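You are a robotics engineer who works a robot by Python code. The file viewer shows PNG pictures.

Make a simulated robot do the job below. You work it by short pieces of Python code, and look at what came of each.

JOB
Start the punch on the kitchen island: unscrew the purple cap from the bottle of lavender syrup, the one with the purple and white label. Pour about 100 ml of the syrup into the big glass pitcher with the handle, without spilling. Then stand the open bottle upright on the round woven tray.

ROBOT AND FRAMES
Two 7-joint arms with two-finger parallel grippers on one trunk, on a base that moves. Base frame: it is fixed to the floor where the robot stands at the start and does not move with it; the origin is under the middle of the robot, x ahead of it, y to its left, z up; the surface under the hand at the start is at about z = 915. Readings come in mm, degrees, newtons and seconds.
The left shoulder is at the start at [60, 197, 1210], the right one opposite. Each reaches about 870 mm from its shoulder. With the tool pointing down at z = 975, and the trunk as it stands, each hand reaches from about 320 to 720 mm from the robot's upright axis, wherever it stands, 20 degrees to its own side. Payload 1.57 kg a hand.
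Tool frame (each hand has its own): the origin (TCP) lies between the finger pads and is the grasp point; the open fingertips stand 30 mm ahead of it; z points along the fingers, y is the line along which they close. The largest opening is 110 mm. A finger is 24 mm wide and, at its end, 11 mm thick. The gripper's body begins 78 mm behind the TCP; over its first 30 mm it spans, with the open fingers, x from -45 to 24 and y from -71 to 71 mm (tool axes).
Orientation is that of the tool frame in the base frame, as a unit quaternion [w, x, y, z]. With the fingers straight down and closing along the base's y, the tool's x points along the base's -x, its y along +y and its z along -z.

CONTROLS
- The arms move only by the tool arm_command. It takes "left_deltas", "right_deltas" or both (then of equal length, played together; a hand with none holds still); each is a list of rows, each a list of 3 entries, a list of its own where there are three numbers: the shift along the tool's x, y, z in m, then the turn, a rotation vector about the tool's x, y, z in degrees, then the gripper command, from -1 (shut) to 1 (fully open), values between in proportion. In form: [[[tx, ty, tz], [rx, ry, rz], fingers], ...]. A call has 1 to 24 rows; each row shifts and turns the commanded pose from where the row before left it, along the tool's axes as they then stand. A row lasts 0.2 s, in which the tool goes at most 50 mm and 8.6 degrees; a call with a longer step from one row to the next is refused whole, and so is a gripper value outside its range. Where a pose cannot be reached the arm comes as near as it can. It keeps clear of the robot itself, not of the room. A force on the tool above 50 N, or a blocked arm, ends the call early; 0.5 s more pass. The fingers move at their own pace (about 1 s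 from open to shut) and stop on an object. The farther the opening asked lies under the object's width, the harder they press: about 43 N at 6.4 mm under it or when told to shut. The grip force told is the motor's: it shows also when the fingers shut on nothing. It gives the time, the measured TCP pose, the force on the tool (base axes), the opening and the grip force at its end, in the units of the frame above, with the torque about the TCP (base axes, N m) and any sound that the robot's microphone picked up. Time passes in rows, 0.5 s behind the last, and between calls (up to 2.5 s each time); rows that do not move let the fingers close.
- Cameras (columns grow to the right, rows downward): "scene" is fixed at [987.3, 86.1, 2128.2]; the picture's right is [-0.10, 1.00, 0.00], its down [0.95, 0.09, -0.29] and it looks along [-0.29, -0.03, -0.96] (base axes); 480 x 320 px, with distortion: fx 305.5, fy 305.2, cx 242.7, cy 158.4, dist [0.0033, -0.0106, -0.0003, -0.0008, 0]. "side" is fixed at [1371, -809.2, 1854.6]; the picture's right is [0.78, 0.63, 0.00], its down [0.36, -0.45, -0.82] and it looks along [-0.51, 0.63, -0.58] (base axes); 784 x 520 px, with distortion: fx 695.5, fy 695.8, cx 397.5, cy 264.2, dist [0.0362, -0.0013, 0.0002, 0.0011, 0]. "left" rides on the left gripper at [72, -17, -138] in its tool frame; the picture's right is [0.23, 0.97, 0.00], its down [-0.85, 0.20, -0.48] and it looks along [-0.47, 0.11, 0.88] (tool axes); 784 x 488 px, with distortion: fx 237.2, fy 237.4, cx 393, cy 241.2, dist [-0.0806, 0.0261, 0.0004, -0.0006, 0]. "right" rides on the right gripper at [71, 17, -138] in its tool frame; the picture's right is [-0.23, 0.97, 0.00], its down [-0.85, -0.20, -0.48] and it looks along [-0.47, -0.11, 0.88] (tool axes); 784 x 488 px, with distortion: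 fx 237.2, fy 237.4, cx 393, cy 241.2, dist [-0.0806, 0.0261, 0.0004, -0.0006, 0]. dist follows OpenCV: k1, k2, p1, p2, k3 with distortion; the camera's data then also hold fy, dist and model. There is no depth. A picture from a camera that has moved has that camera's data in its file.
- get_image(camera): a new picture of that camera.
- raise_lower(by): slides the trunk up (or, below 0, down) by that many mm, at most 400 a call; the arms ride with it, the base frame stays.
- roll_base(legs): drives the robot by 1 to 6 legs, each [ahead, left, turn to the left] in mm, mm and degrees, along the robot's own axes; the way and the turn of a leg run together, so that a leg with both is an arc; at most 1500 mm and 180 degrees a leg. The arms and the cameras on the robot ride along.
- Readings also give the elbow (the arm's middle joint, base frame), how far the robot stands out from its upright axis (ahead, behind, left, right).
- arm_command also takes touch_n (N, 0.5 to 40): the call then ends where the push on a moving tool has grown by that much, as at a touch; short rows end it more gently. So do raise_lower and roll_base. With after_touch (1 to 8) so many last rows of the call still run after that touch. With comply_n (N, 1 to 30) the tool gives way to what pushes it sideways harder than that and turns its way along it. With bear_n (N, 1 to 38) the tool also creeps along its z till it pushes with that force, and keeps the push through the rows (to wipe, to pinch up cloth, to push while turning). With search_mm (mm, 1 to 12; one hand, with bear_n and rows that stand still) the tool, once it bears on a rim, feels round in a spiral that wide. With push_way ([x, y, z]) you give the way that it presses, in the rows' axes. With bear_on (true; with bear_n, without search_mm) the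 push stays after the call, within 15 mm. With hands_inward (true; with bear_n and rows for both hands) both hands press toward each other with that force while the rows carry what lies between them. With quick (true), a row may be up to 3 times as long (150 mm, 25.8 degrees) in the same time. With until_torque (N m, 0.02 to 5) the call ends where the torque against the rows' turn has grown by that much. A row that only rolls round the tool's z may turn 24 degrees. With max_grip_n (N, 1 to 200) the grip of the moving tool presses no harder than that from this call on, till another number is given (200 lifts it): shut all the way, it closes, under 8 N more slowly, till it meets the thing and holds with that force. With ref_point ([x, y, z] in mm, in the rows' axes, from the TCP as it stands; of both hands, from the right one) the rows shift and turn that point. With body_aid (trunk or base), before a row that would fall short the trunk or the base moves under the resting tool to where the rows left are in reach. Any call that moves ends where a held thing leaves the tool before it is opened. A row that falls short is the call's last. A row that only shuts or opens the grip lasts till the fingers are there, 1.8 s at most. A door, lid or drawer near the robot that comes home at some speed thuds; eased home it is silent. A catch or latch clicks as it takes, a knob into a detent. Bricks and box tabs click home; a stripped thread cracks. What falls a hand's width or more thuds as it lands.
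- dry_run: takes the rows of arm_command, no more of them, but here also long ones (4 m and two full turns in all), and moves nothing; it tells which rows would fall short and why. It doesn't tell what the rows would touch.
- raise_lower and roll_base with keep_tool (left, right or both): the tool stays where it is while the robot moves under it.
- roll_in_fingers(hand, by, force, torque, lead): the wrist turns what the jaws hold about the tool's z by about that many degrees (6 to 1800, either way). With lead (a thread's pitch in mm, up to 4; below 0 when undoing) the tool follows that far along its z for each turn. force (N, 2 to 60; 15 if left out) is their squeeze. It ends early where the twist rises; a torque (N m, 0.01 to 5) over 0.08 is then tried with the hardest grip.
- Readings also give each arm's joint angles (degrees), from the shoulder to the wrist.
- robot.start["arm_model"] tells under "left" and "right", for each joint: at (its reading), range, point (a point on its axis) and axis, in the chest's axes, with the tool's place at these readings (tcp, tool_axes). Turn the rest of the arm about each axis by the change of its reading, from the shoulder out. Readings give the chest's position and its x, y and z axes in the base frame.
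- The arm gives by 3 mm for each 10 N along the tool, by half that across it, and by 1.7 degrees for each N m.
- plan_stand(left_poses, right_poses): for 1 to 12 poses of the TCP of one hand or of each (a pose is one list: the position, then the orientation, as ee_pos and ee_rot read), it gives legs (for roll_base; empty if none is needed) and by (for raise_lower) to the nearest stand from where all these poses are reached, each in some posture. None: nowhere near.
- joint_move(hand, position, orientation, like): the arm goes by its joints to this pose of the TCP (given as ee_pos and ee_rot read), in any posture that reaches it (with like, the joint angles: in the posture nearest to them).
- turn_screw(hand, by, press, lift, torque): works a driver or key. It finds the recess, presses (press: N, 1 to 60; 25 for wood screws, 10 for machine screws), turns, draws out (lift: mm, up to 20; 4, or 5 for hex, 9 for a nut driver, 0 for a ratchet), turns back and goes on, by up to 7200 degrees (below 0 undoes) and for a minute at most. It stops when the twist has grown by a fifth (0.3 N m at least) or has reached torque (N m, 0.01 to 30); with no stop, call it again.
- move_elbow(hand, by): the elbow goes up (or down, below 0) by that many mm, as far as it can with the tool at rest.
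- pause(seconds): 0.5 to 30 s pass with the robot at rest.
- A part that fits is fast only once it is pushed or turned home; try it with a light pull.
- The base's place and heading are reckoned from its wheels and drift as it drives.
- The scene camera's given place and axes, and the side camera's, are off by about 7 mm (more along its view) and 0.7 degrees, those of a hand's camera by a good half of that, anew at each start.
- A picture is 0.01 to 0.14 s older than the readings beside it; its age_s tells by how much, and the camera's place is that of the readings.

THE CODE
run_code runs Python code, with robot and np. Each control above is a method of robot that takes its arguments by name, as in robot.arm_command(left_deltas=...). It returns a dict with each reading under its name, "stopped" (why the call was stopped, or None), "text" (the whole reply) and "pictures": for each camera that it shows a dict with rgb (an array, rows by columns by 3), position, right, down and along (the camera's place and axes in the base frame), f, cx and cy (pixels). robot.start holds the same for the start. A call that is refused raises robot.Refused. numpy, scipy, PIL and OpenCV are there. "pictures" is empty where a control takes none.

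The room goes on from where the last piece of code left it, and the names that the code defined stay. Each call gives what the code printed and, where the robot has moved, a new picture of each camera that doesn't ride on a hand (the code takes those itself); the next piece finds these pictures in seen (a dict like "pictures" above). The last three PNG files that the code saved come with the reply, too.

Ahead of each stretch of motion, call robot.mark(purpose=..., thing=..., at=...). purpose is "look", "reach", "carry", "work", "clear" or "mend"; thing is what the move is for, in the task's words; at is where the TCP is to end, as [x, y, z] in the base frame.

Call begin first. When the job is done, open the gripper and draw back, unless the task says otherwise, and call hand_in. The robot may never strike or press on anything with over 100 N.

Request:
begin()

```text
The code runs in /workdir/runs/start0.
clock: 0.0
left_ee_pos: [520.0, 181.1, 1356.9]
left_ee_rot: [-0.001, 0.0, 1.0, 0.0]
left_contact_force: [-0.4, 0.5, 0.1]
left_wrist_torque: [-0.01, 0.01, 0.0]
left_width: 110.0
left_grip_force: 0.1
left_joint angles: [-1.4, 27.3, 1.6, 44.0, -0.8, 108.7, 2.6]
left_elbow: [232.8, 191.5, 1470.6]
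right_ee_pos: [446.9, -168.9, 1406.0]
right_ee_rot: [0.001, 0.0, 1.0, 0.0]
right_contact_force: [-0.6, 0.5, -0.6]
right_wrist_torque: [0.02, 0.01, 0.0]
right_width: 110.3
right_grip_force: 0.1
right_joint angles: [14.8, 15.5, 28.3, 53.7, -7.9, 112.3, 9.6]
right_elbow: [170.1, -210.4, 1500.9]
trunk travel left (down, up): [-705.0, 285.0]
robot x, y, heading: [-1.1, 3.6, -0.1]
stands out: [564.0, 289.0, 266.0, 279.0]
chest position: [3.4, 0.6, 1209.4]
chest axes: [[1.0, 0.0, -0.0022], [0.0, 1.0, 0.0], [0.0022, 0.0, 1.0]]
at 0 s; pictures: scene, side
```

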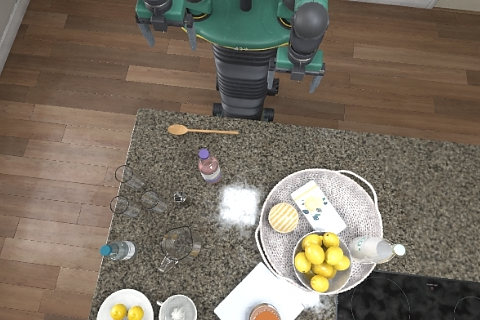

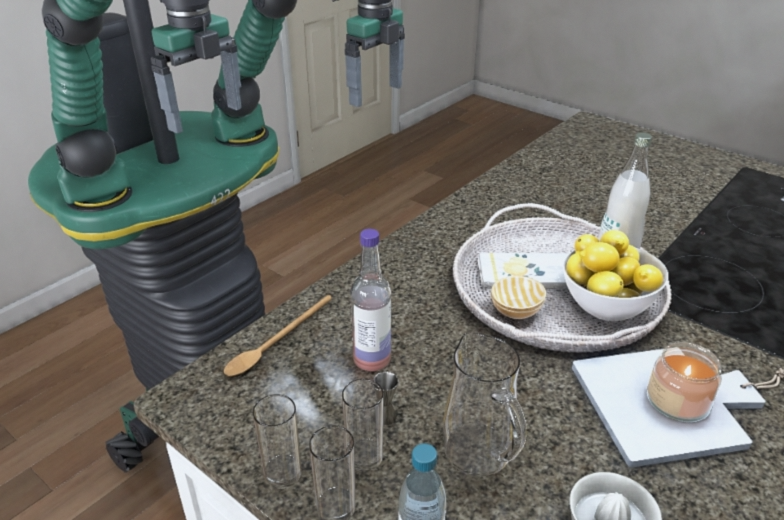

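```python
from PIL import Image
import cv2, json
print(robot.start.keys())
print(robot.start['arm_model'])
P={}
for c in ['scene','side','left','right']:
    r=robot.get_image(camera=c)
    p=r['pictures'][c]
    P[c]=p
    print(c,{k:v for k,v in p.items() if k!='rgb'})
Image.fromarray(P['left']['rgb']).resize((1568,976),Image.LANCZOS).save('l.png')
Image.fromarray(P['right']['rgb']).resize((1568,976),Image.LANCZOS).save('r.png')
Image.fromarray(P['scene']['rgb']).resize((1440,960),Image.LANCZOS).save('s.png')
```

```text
dict_keys(['stopped', 'text', 'clock', 'left_ee_pos', 'left_ee_rot', 'left_contact_force', 'left_wrist_torque', 'left_width', 'left_grip_force', 'left_joint angles', 'left_elbow', 'right_ee_pos', 'right_ee_rot', 'right_contact_force', 'right_wrist_torque', 'right_width', 'right_grip_force', 'right_joint angles', 'right_elbow', 'trunk travel left (down, up)', 'robot x, y, heading', 'stands out', 'chest position', 'chest axes', 'pictures', 'arm_model'])
{'left': {'at': [-1.37, 27.29, 1.61, 43.96, -0.78, 108.69, 2.56], 'range': [[-129.0, 129.0], [-18.0, 155.0], [-147.0, 147.0], [2.0, 147.0], [-164.0, 164.0], [-115.0, 115.0], [-172.0, 172.0]], 'point': [[57.5, 197.2, -98.9], [57.3, 197.2, 1.1], [99.9, 196.2, 84.0], [230.6, 192.1, 261.2], [312.8, 188.9, 326.9], [511.6, 180.0, 394.9], [511.9, 180.0, 324.9]], 'axis': [[-0.0022, 0.0, 1.0], [0.0239, 0.9997, 0.0], [-0.4564, 0.011, -0.8897], [0.0489, 0.9987, -0.0128], [-0.9453, 0.0422, -0.3236], [0.0445, 0.999, 0.0001], [-0.0034, 0.0001, 1.0]], 'slides': [False, False, False, False, False, False, False], 'tcp': [512.4, 180.0, 151.9], 'tool_axes': [[-1.0, -0.0001, -0.0034], [-0.0001, 1.0, -0.0001], [0.0034, -0.0001, -1.0]]}, 'right': {'at': [14.81, 15.47, 28.28, 53.72, -7.88, 112.27, 9.61], 'range': [[-129.0, 129.0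], [-18.0, 155.0], [-147.0, 147.0], [2.0, 147.0], [-164.0, 164.0], [-115.0, 115.0], [-172.0, 172.0]], 'point': [[57.5, -197.2, -98.9], [57.3, -197.2, 1.1], [81.2, -203.5, 91.0], [170.2, -209.8, 292.4], [247.9, -201.5, 362.8], [439.5, -169.1, 443.3], [439.8, -169.1, 373.3]], 'axis': [[0.0022, 0.0, -1.0], [0.2556, 0.9668, 0.0005], [0.2557, -0.0682, 0.9643], [-0.2166, 0.9681, 0.1259], [0.9108, 0.154, 0.383], [-0.1664, 0.9861, -0.0008], [0.0044, -0.0001, -1.0]], 'slides': [False, False, False, False, False, False, False], 'tcp': [440.6, -169.2, 200.3], 'tool_axes': [[-1.0, 0.0006, -0.0044], [0.0006, 1.0, -0.0001], [0.0044, -0.0001, -1.0]]}}
scene {'position': array([ 987.3,   86.1, 2128.2]), 'right': array([-0.098 ,  0.9952,  0.    ]), 'down': array([ 0.9514,  0.0937, -0.2935]), 'along': array([-0.2921, -0.0288, -0.956 ]), 'f': 305.5, 'cx': 242.7, 'cy': 158.4, 'fy': 305.2, 'dist': array([ 0.0033, -0.0106, -0.0003, -0.0008,  0.    ]), 'model': 'radial', 'age_s': 0.081}
side {'position': array([1371. , -809.2, 1854.6]), 'right': array([0.7771, 0.6293, 0.    ]), 'down': array([ 0.3639, -0.4493, -0.8159]), 'along': array([-0.5135,  0.6341, -0.5782]), 'f': 695.5, 'cx': 397.5, 'cy': 264.2, 'fy': 695.8, 'dist': array([ 0.0362, -0.0013,  0.0002,  0.0011,  0.    ]), 'model': 'radial', 'age_s': 0.08}
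left {'position': array([ 447.6,  165. , 1497.7]), 'right': array([-2.248e-01,  9.744e-01, -4.000e-04]), 'down': array([0.8561, 0.1977, 0.4776]), 'along': array([ 0.4655,  0.107 , -0.8786]), 'f': 237.2, 'cx': 393.0, 'cy': 241.2, 'fy': 237.4, 'dist': array([-0.0806,  0.0261,  0.0004, -0.0006,  0.    ]), 'model': 'radial', 'age_s': 0.023}
right {'position': array([ 375.9, -154.7, 1544.4]), 'right': array([2.263e-01, 9.740e-01, 2.000e-04]), 'down': array([ 0.8552, -0.1988,  0.4787]), 'along': array([ 0.4663, -0.1082, -0.878 ]), 'f': 237.2, 'cx': 393.0, 'cy': 241.2, 'fy': 237.4, 'dist': array([-0.0806,  0.0261,  0.0004, -0.0006,  0.    ]), 'model': 'radial', 'age_s': 0.048}
at 0 s; pictures: l.png, r.png, s.png
```

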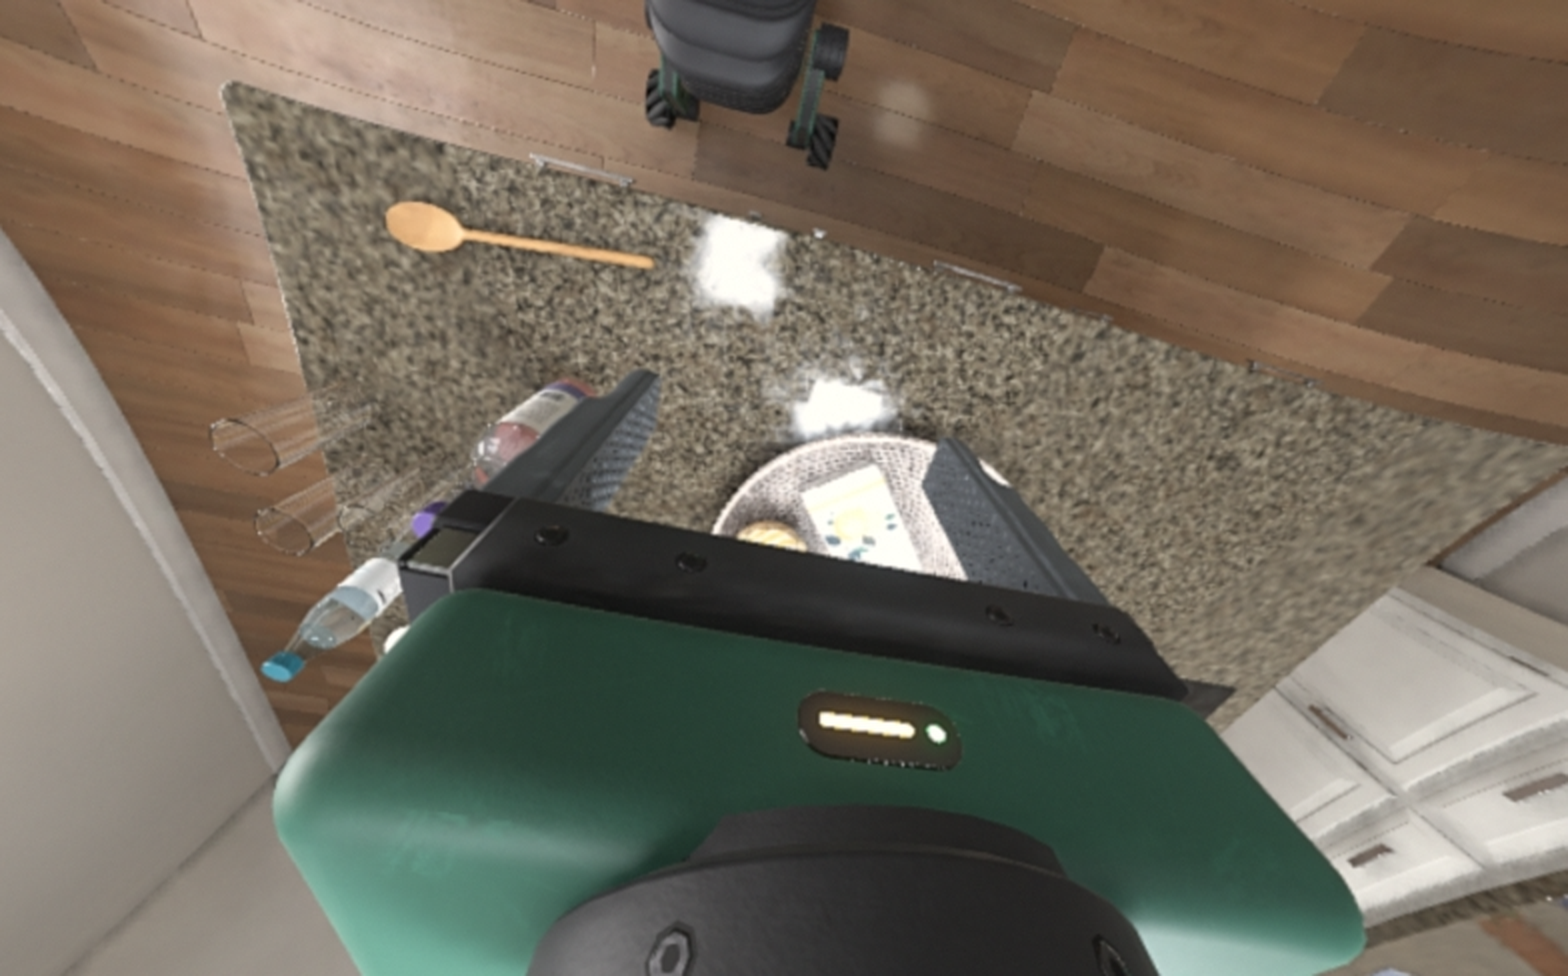

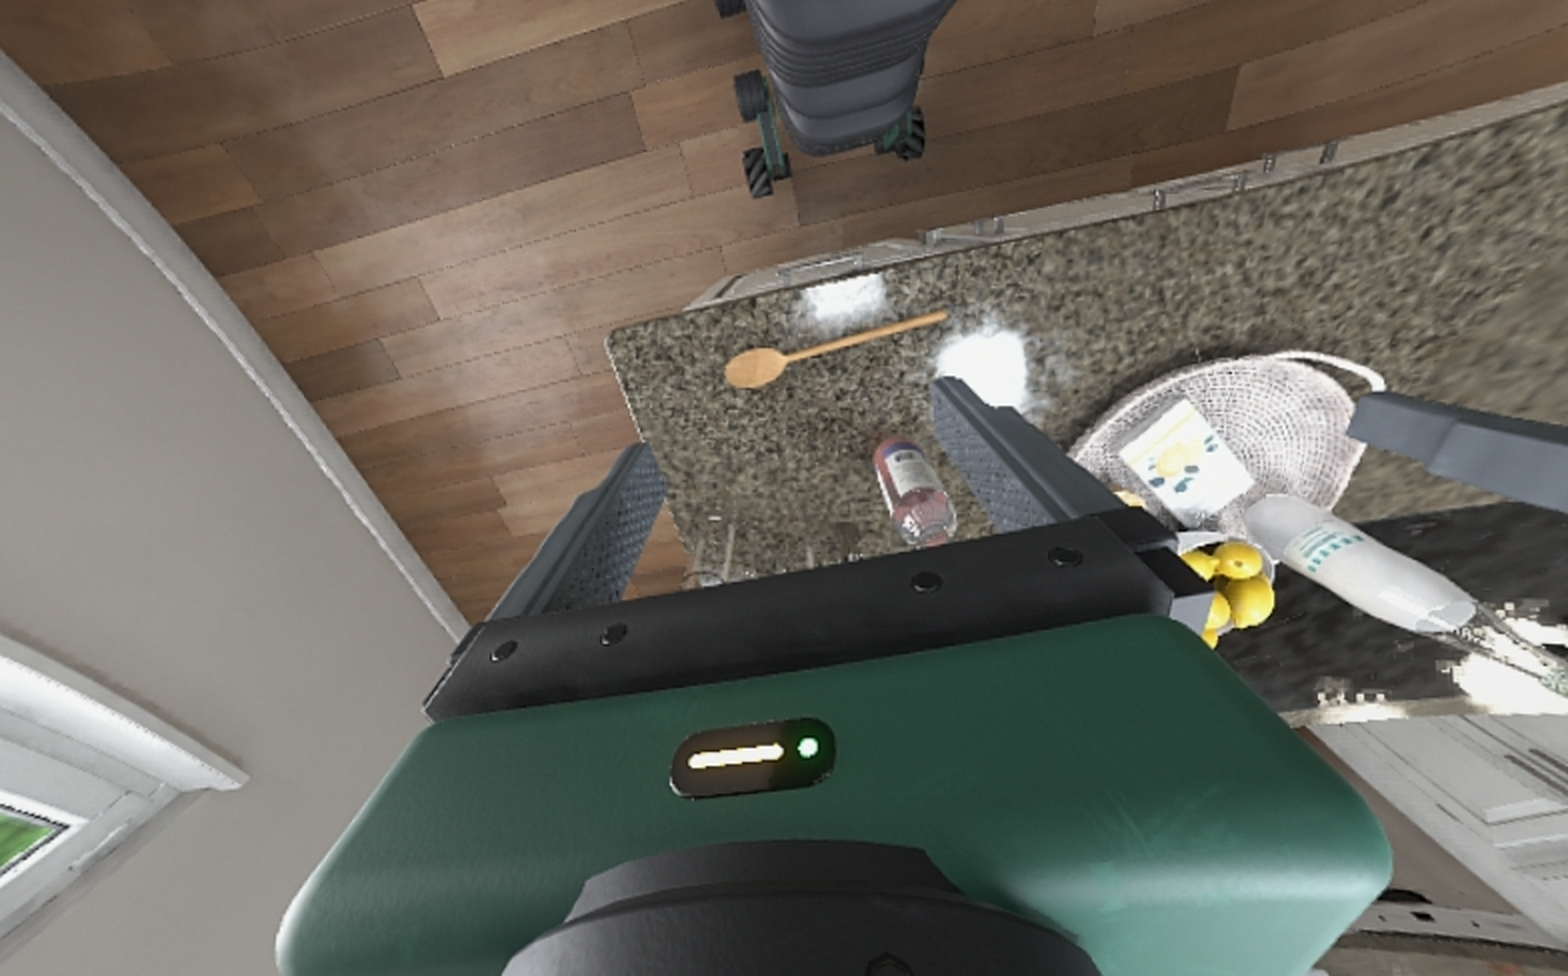

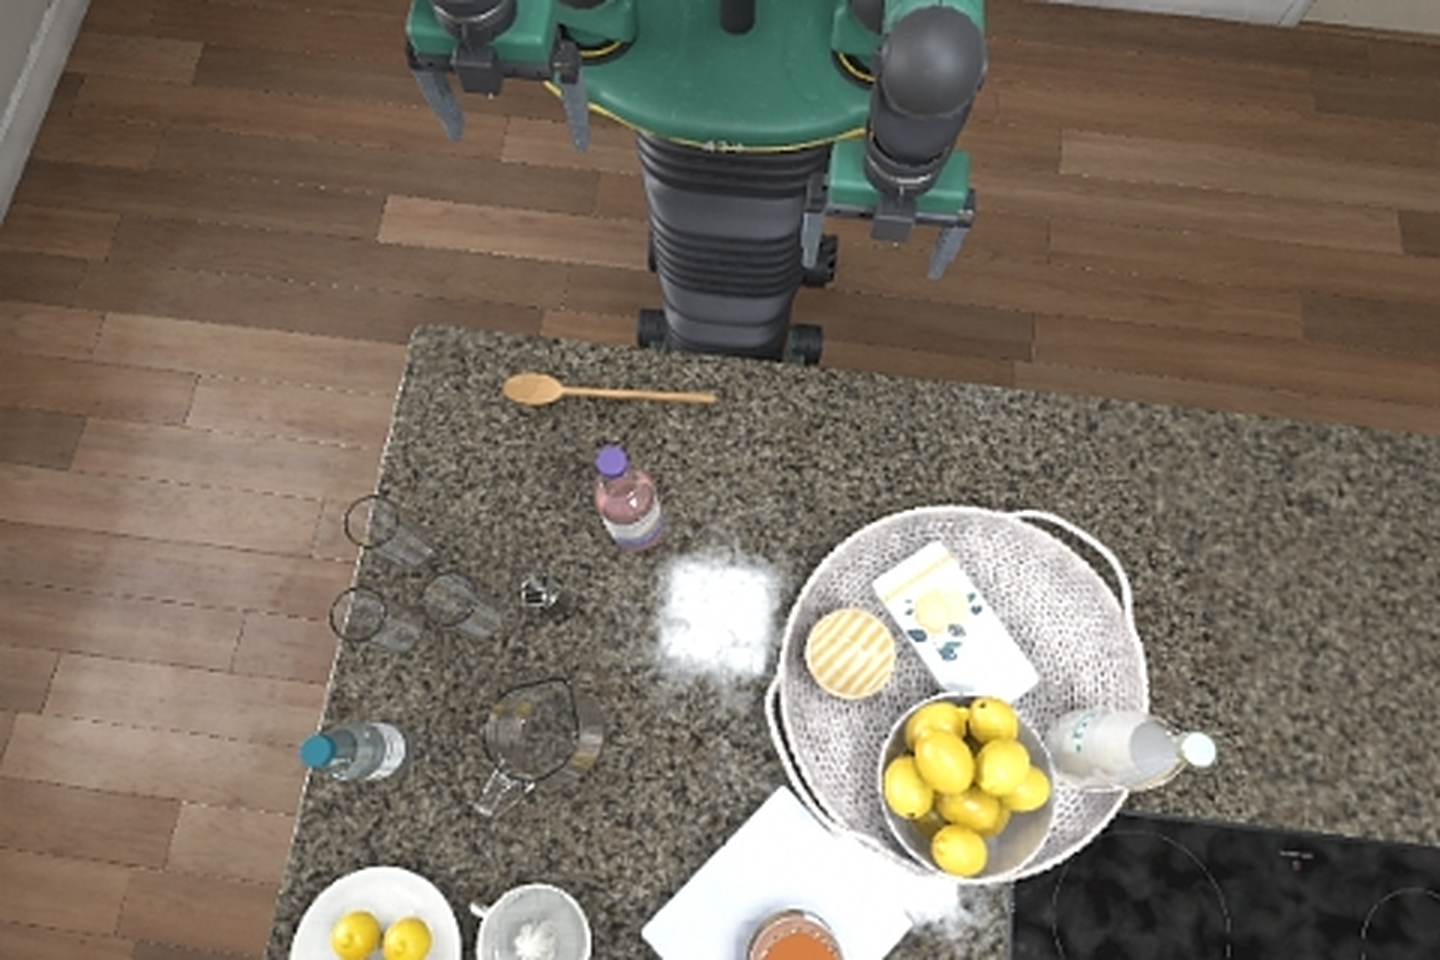

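```python
from scipy.spatial.transform import Rotation as Rot, Slerp
from PIL import ImageDraw
def grab(c,n=6):
    ims=[]
    for i in range(n):
        p=robot.get_image(camera=c)['pictures'][c]; ims.append(p['rgb'].astype(float))
    p=dict(p); p['rgb']=np.clip(np.mean(ims,0),0,255).astype(np.uint8); p['rgbf']=np.mean(ims,0)
    return p
def KD(p): return np.array([[p['f'],0,p['cx']],[0,p['fy'],p['cy']],[0,0,1.]]),np.array(p['dist'],float)
def Rc(p): return np.array([p['right'],p['down'],p['along']],float)
def ray(p,u,v):
    K,D=KD(p)
    x=cv2.undistortPointsIter(np.array([[[u,v]]],float),K,D,None,None,(3,100,1e-9))[0,0]
    d=Rc(p).T@np.array([x[0],x[1],1.]); return np.array(p['position'],float),d/np.linalg.norm(d)
def onz(p,u,v,z):
    o,d=ray(p,u,v); return o+d*(z-o[2])/d[2]
def proj(p,X):
    X=np.atleast_2d(np.array(X,float)); K,D=KD(p)
    Xc=(X-p['position'])@Rc(p).T
    return cv2.projectPoints(Xc,np.zeros(3),np.zeros(3),K,D)[0][:,0]
def tri(*obs):
    A=np.zeros((3,3));b=np.zeros(3);rs=[]
    for p,u,v in obs:
        o,d=ray(p,u,v);M=np.eye(3)-np.outer(d,d);A+=M;b+=M@o;rs.append((o,M))
    X=np.linalg.solve(A,b); return X,[round(float(np.linalg.norm(M@(X-o))),1) for o,M in rs]
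def crop(p,x0,y0,x1,y1,s,name,pts=None,grid=10,lines=None,gamma=1):
    a=p['rgb'][y0:y1,x0:x1]
    if gamma!=1: a=(255*(a/255.)**gamma).astype(np.uint8)
    im=Image.fromarray(a).resize(((x1-x0)*s,(y1-y0)*s),Image.BICUBIC)
    d=ImageDraw.Draw(im)
    f=lambda u,v:((u-x0+.5)*s,(v-y0+.5)*s)
    if grid:
        for x in range((x0//grid+1)*grid,x1,grid):
            X=f(x,0)[0]; d.line([(X,0),(X,8)],fill=(255,255,0)); d.text((X-8,9),str(x),fill=(255,255,0))
        for y in range((y0//grid+1)*grid,y1,grid):
            Y=f(0,y)[1]; d.line([(0,Y),(8,Y)],fill=(255,255,0)); d.text((10,Y-5),str(y),fill=(255,255,0))
    if pts is not None:
        for u,v in pts:
            X,Y=f(u,v); d.ellipse([X-1.5,Y-1.5,X+1.5,Y+1.5],fill=(255,0,0))
    if lines is not None:
        for L in lines: d.line([f(u,v) for u,v in L],fill=(0,255,0))
    im.save(name)
np.set_printoptions(precision=2,suppress=True,linewidth=150)
for c in P: P[c]=grab(c)
P0=dict(P)
crop(P['side'],320,215,430,385,7,'a.png')
crop(P['side'],420,315,550,490,7,'b.png')
crop(P['scene'],140,135,240,285,8,'c.png')
```

```text
at 0 s; pictures: a.png, b.png, c.png
```

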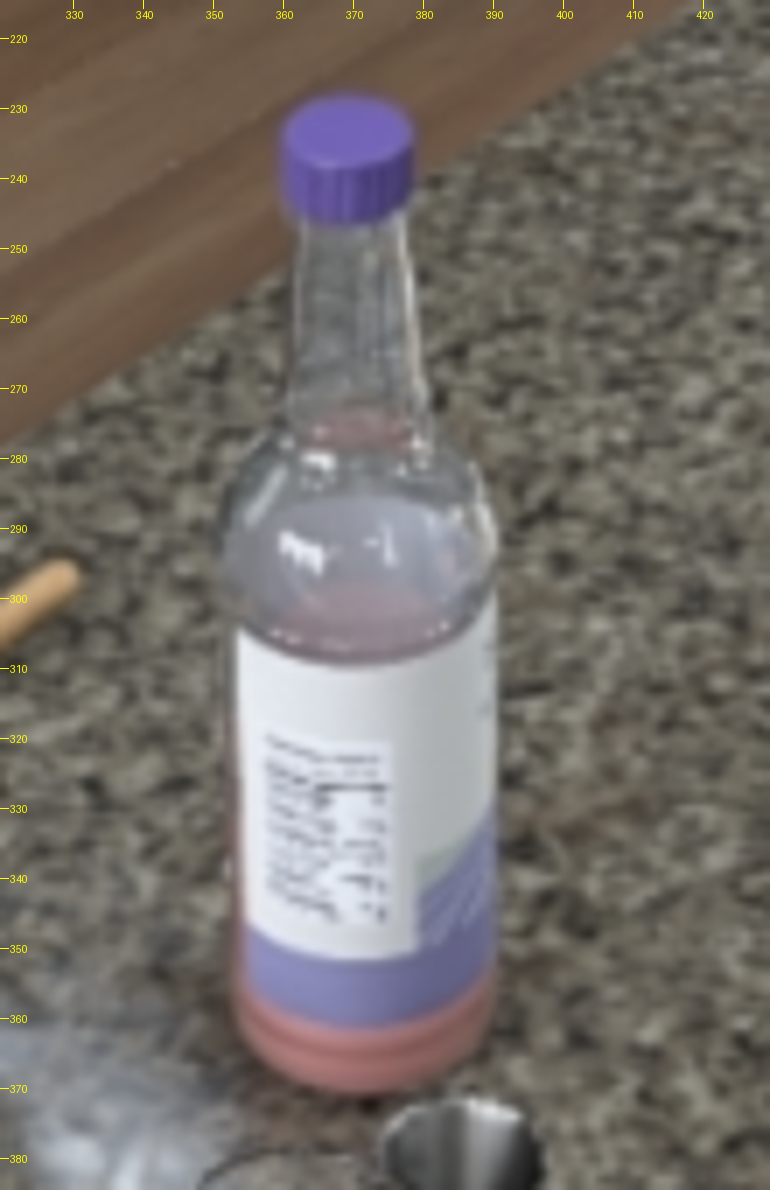

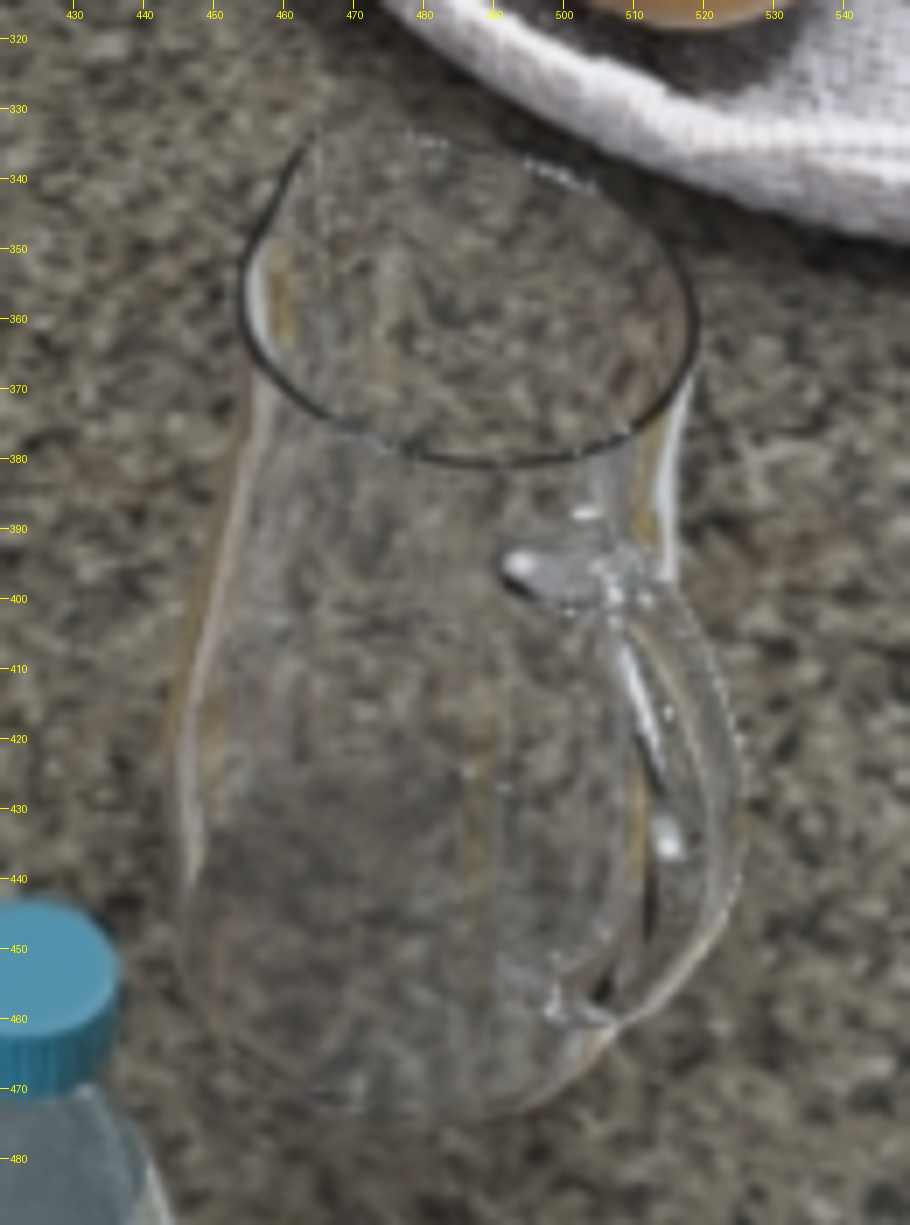

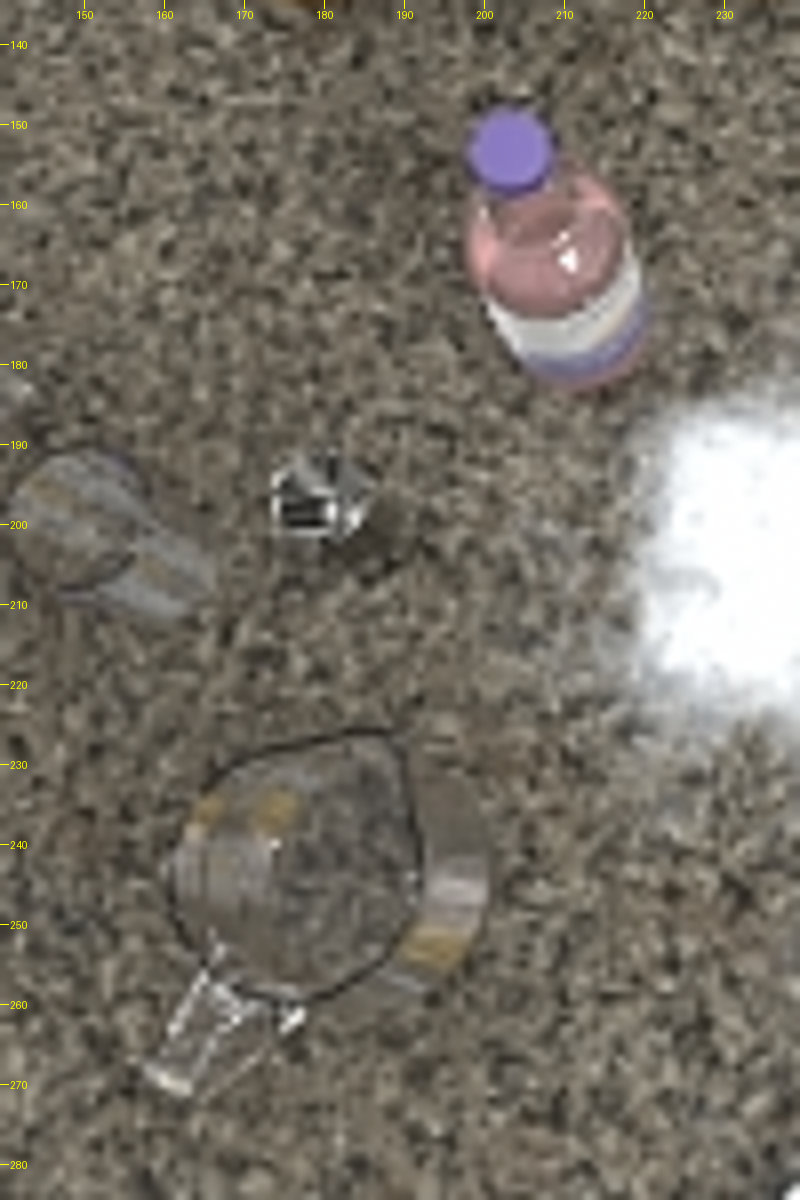

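```python
sc,sd,lf,rt=P['scene'],P['side'],P['left'],P['right']
print('cap',tri((sc,203.2,152.7),(sd,369.2,233.3)))
print('base', onz(sd,371.3,358.5,915), onz(sc,212,174.3,915), onz(rt,448,228,915), onz(lf,285,199,915))
print('pitch rim',tri((sc,176.7,244),(sd,486.5,358.5)))
print('pitch spout',tri((sc,188.5,226.3),(sd,464.5,332.5)))
print('pitch base',onz(sd,478,448,915))
print('blue cap',tri((sc,105,250),(sd,424,453)))
crop(P['right'],290,130,510,290,6,'a.png')
crop(P['left'],90,20,350,350,4,'b.png')
crop(P['side'],120,270,420,520,4,'c.png')
```

```text
cap (array([ 703.73,  -65.76, 1213.32]), [2.7, 2.7])
base [697.73 -59.44 915.  ] [696.65 -68.66 915.  ] [703.73 -64.33 915.  ] [698.   -64.73 915.  ]
pitch rim (array([ 985.05, -122.  , 1130.02]), [2.0, 2.0])
pitch spout (array([ 926.54,  -93.62, 1130.34]), [1.0, 1.0])
pitch base [ 982.21 -112.07  915.  ]
blue cap (array([1025.62, -334.46, 1145.86]), [3.4, 3.4])
at 0 s; pictures: a.png, b.png, c.png
```

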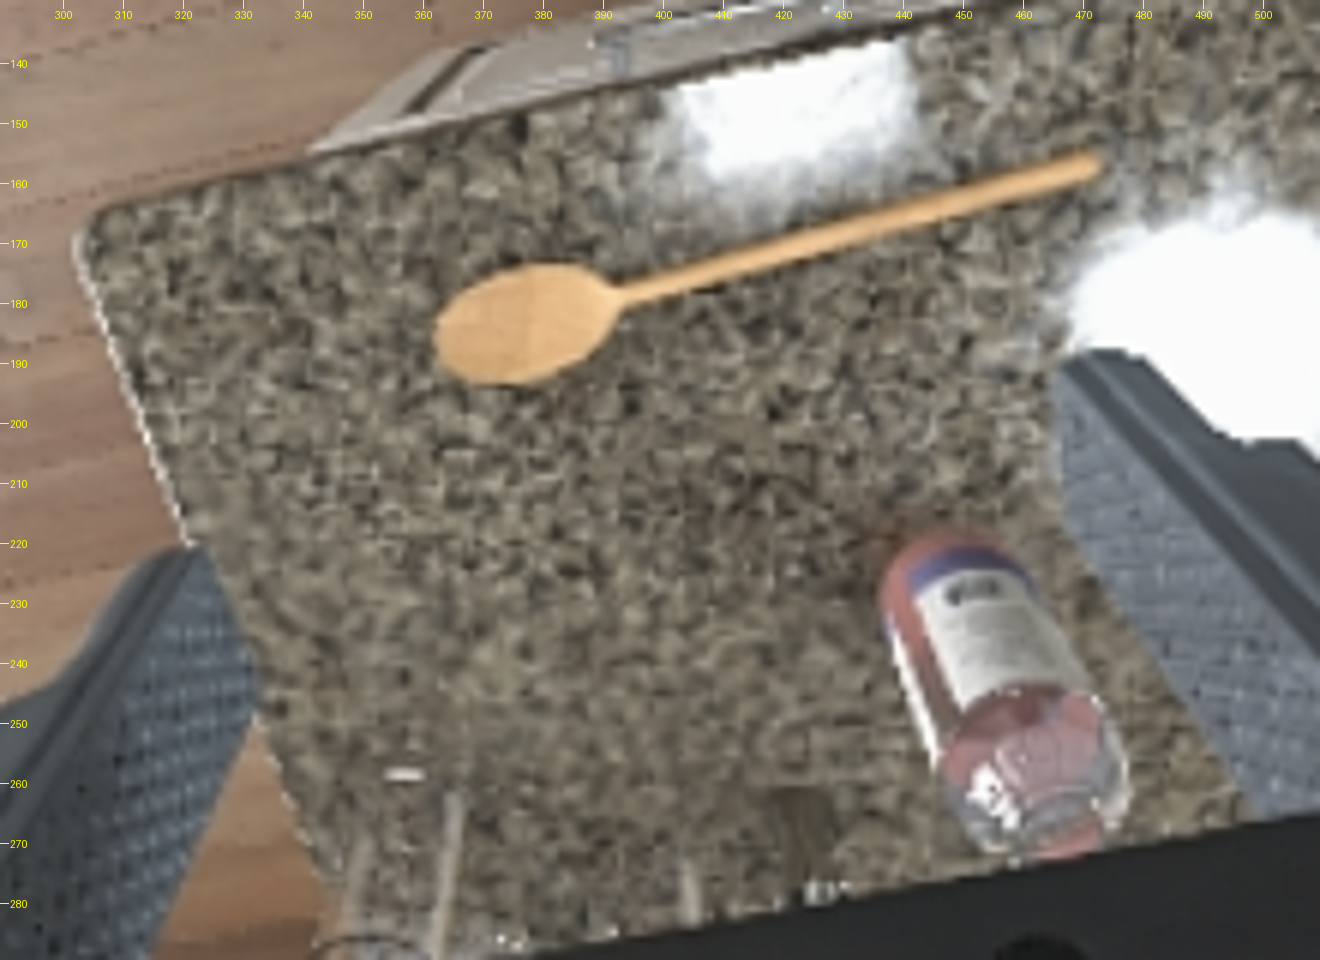

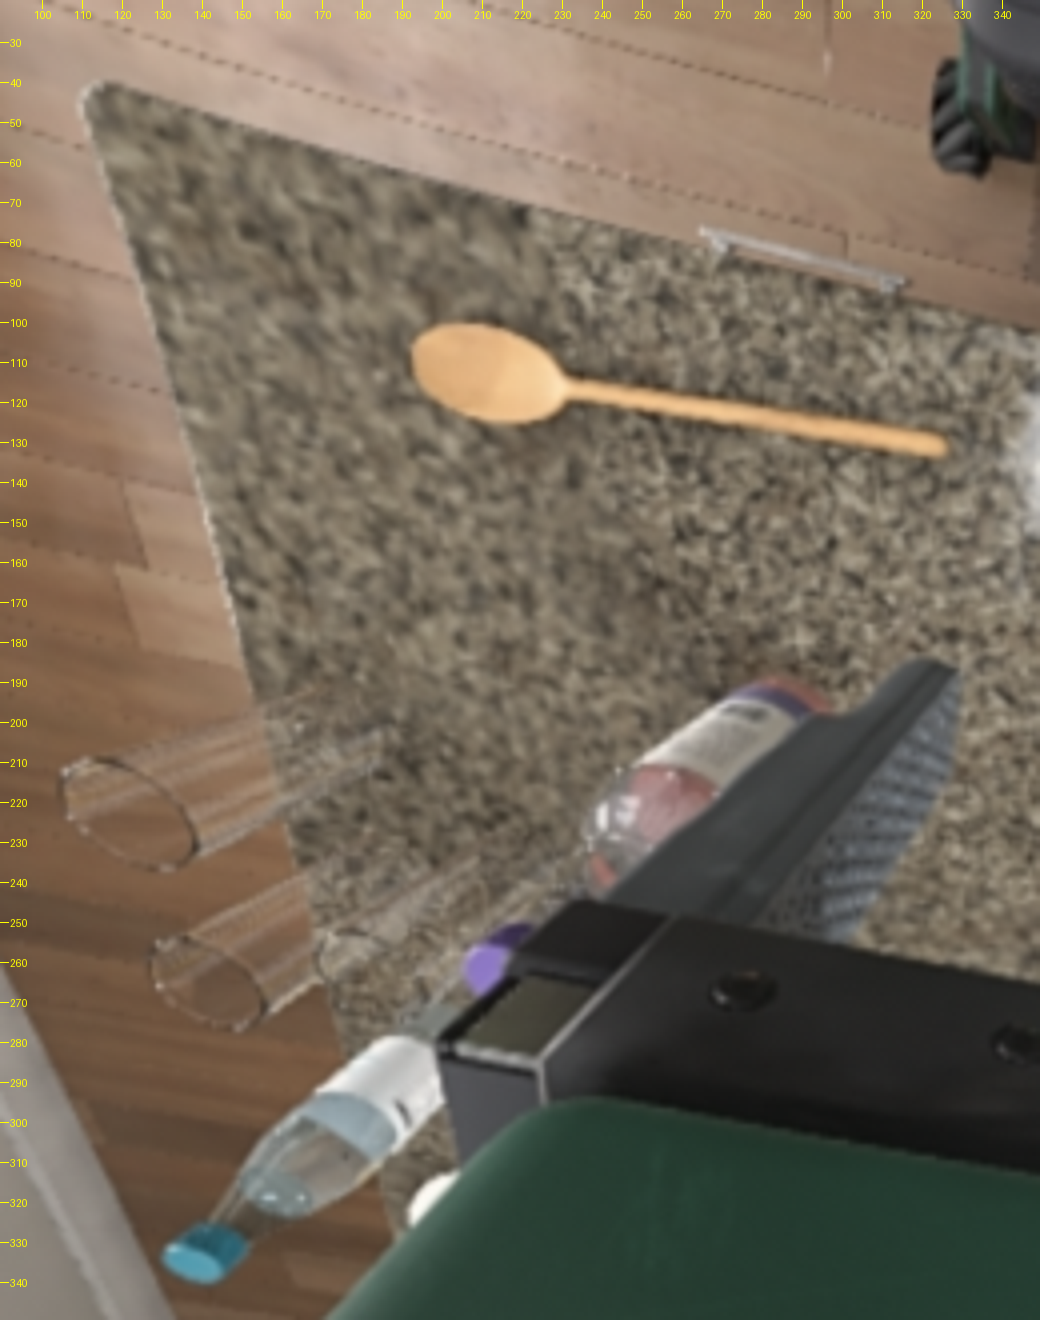

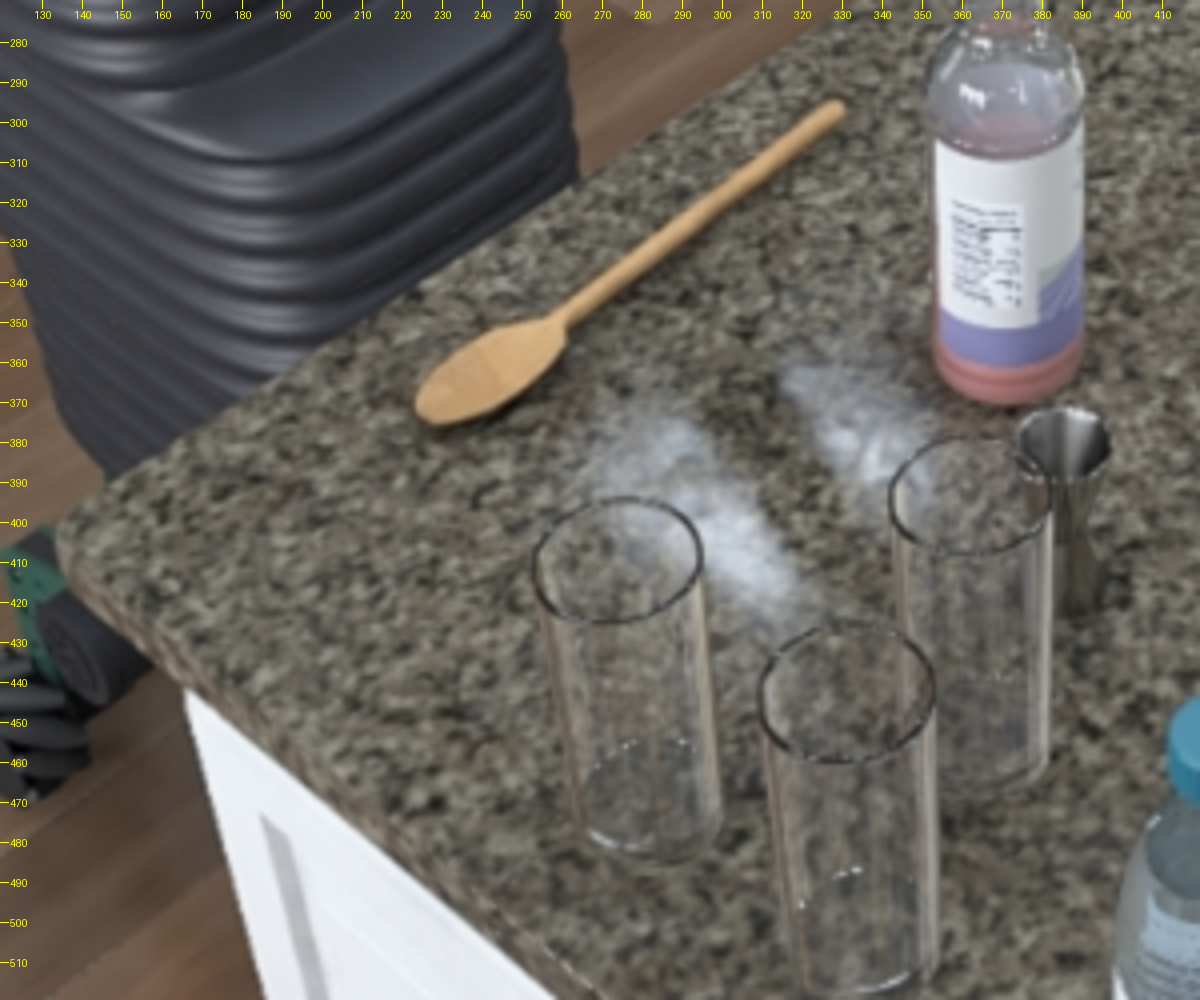

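```python
crop(P['side'],440,120,690,360,5,'a.png')
crop(P['right'],330,0,720,330,4,'b.png',grid=20)
crop(P['scene'],245,155,415,305,7,'c.png')
print('edge',onz(rt,340,155,915),onz(rt,600,102,915),onz(lf,222,70,915),onz(lf,600,173,915),onz(sc,140,109,915),onz(sc,400,135,915))
print('wheels',tri((rt,381,88),(lf,330,50)),tri((rt,455,68),(lf,411,70)))
r=robot.get_image(camera='scene'); print(r['text'])
```

```text
edge [ 435.58 -307.28  915.  ] [451.86 338.68 915.  ] [ 438.89 -204.83  915.  ] [446.21 703.5  915.  ] [ 435.8  -418.78  915.  ] [447.27 706.01 915.  ]
wheels (array([ 240.5 , -185.45,  142.52]), [0.4, 0.4]) (array([230.42, 205.03, 102.89]), [2.0, 2.0])
taken
at 0 s; pictures: a.png, b.png, c.png
```

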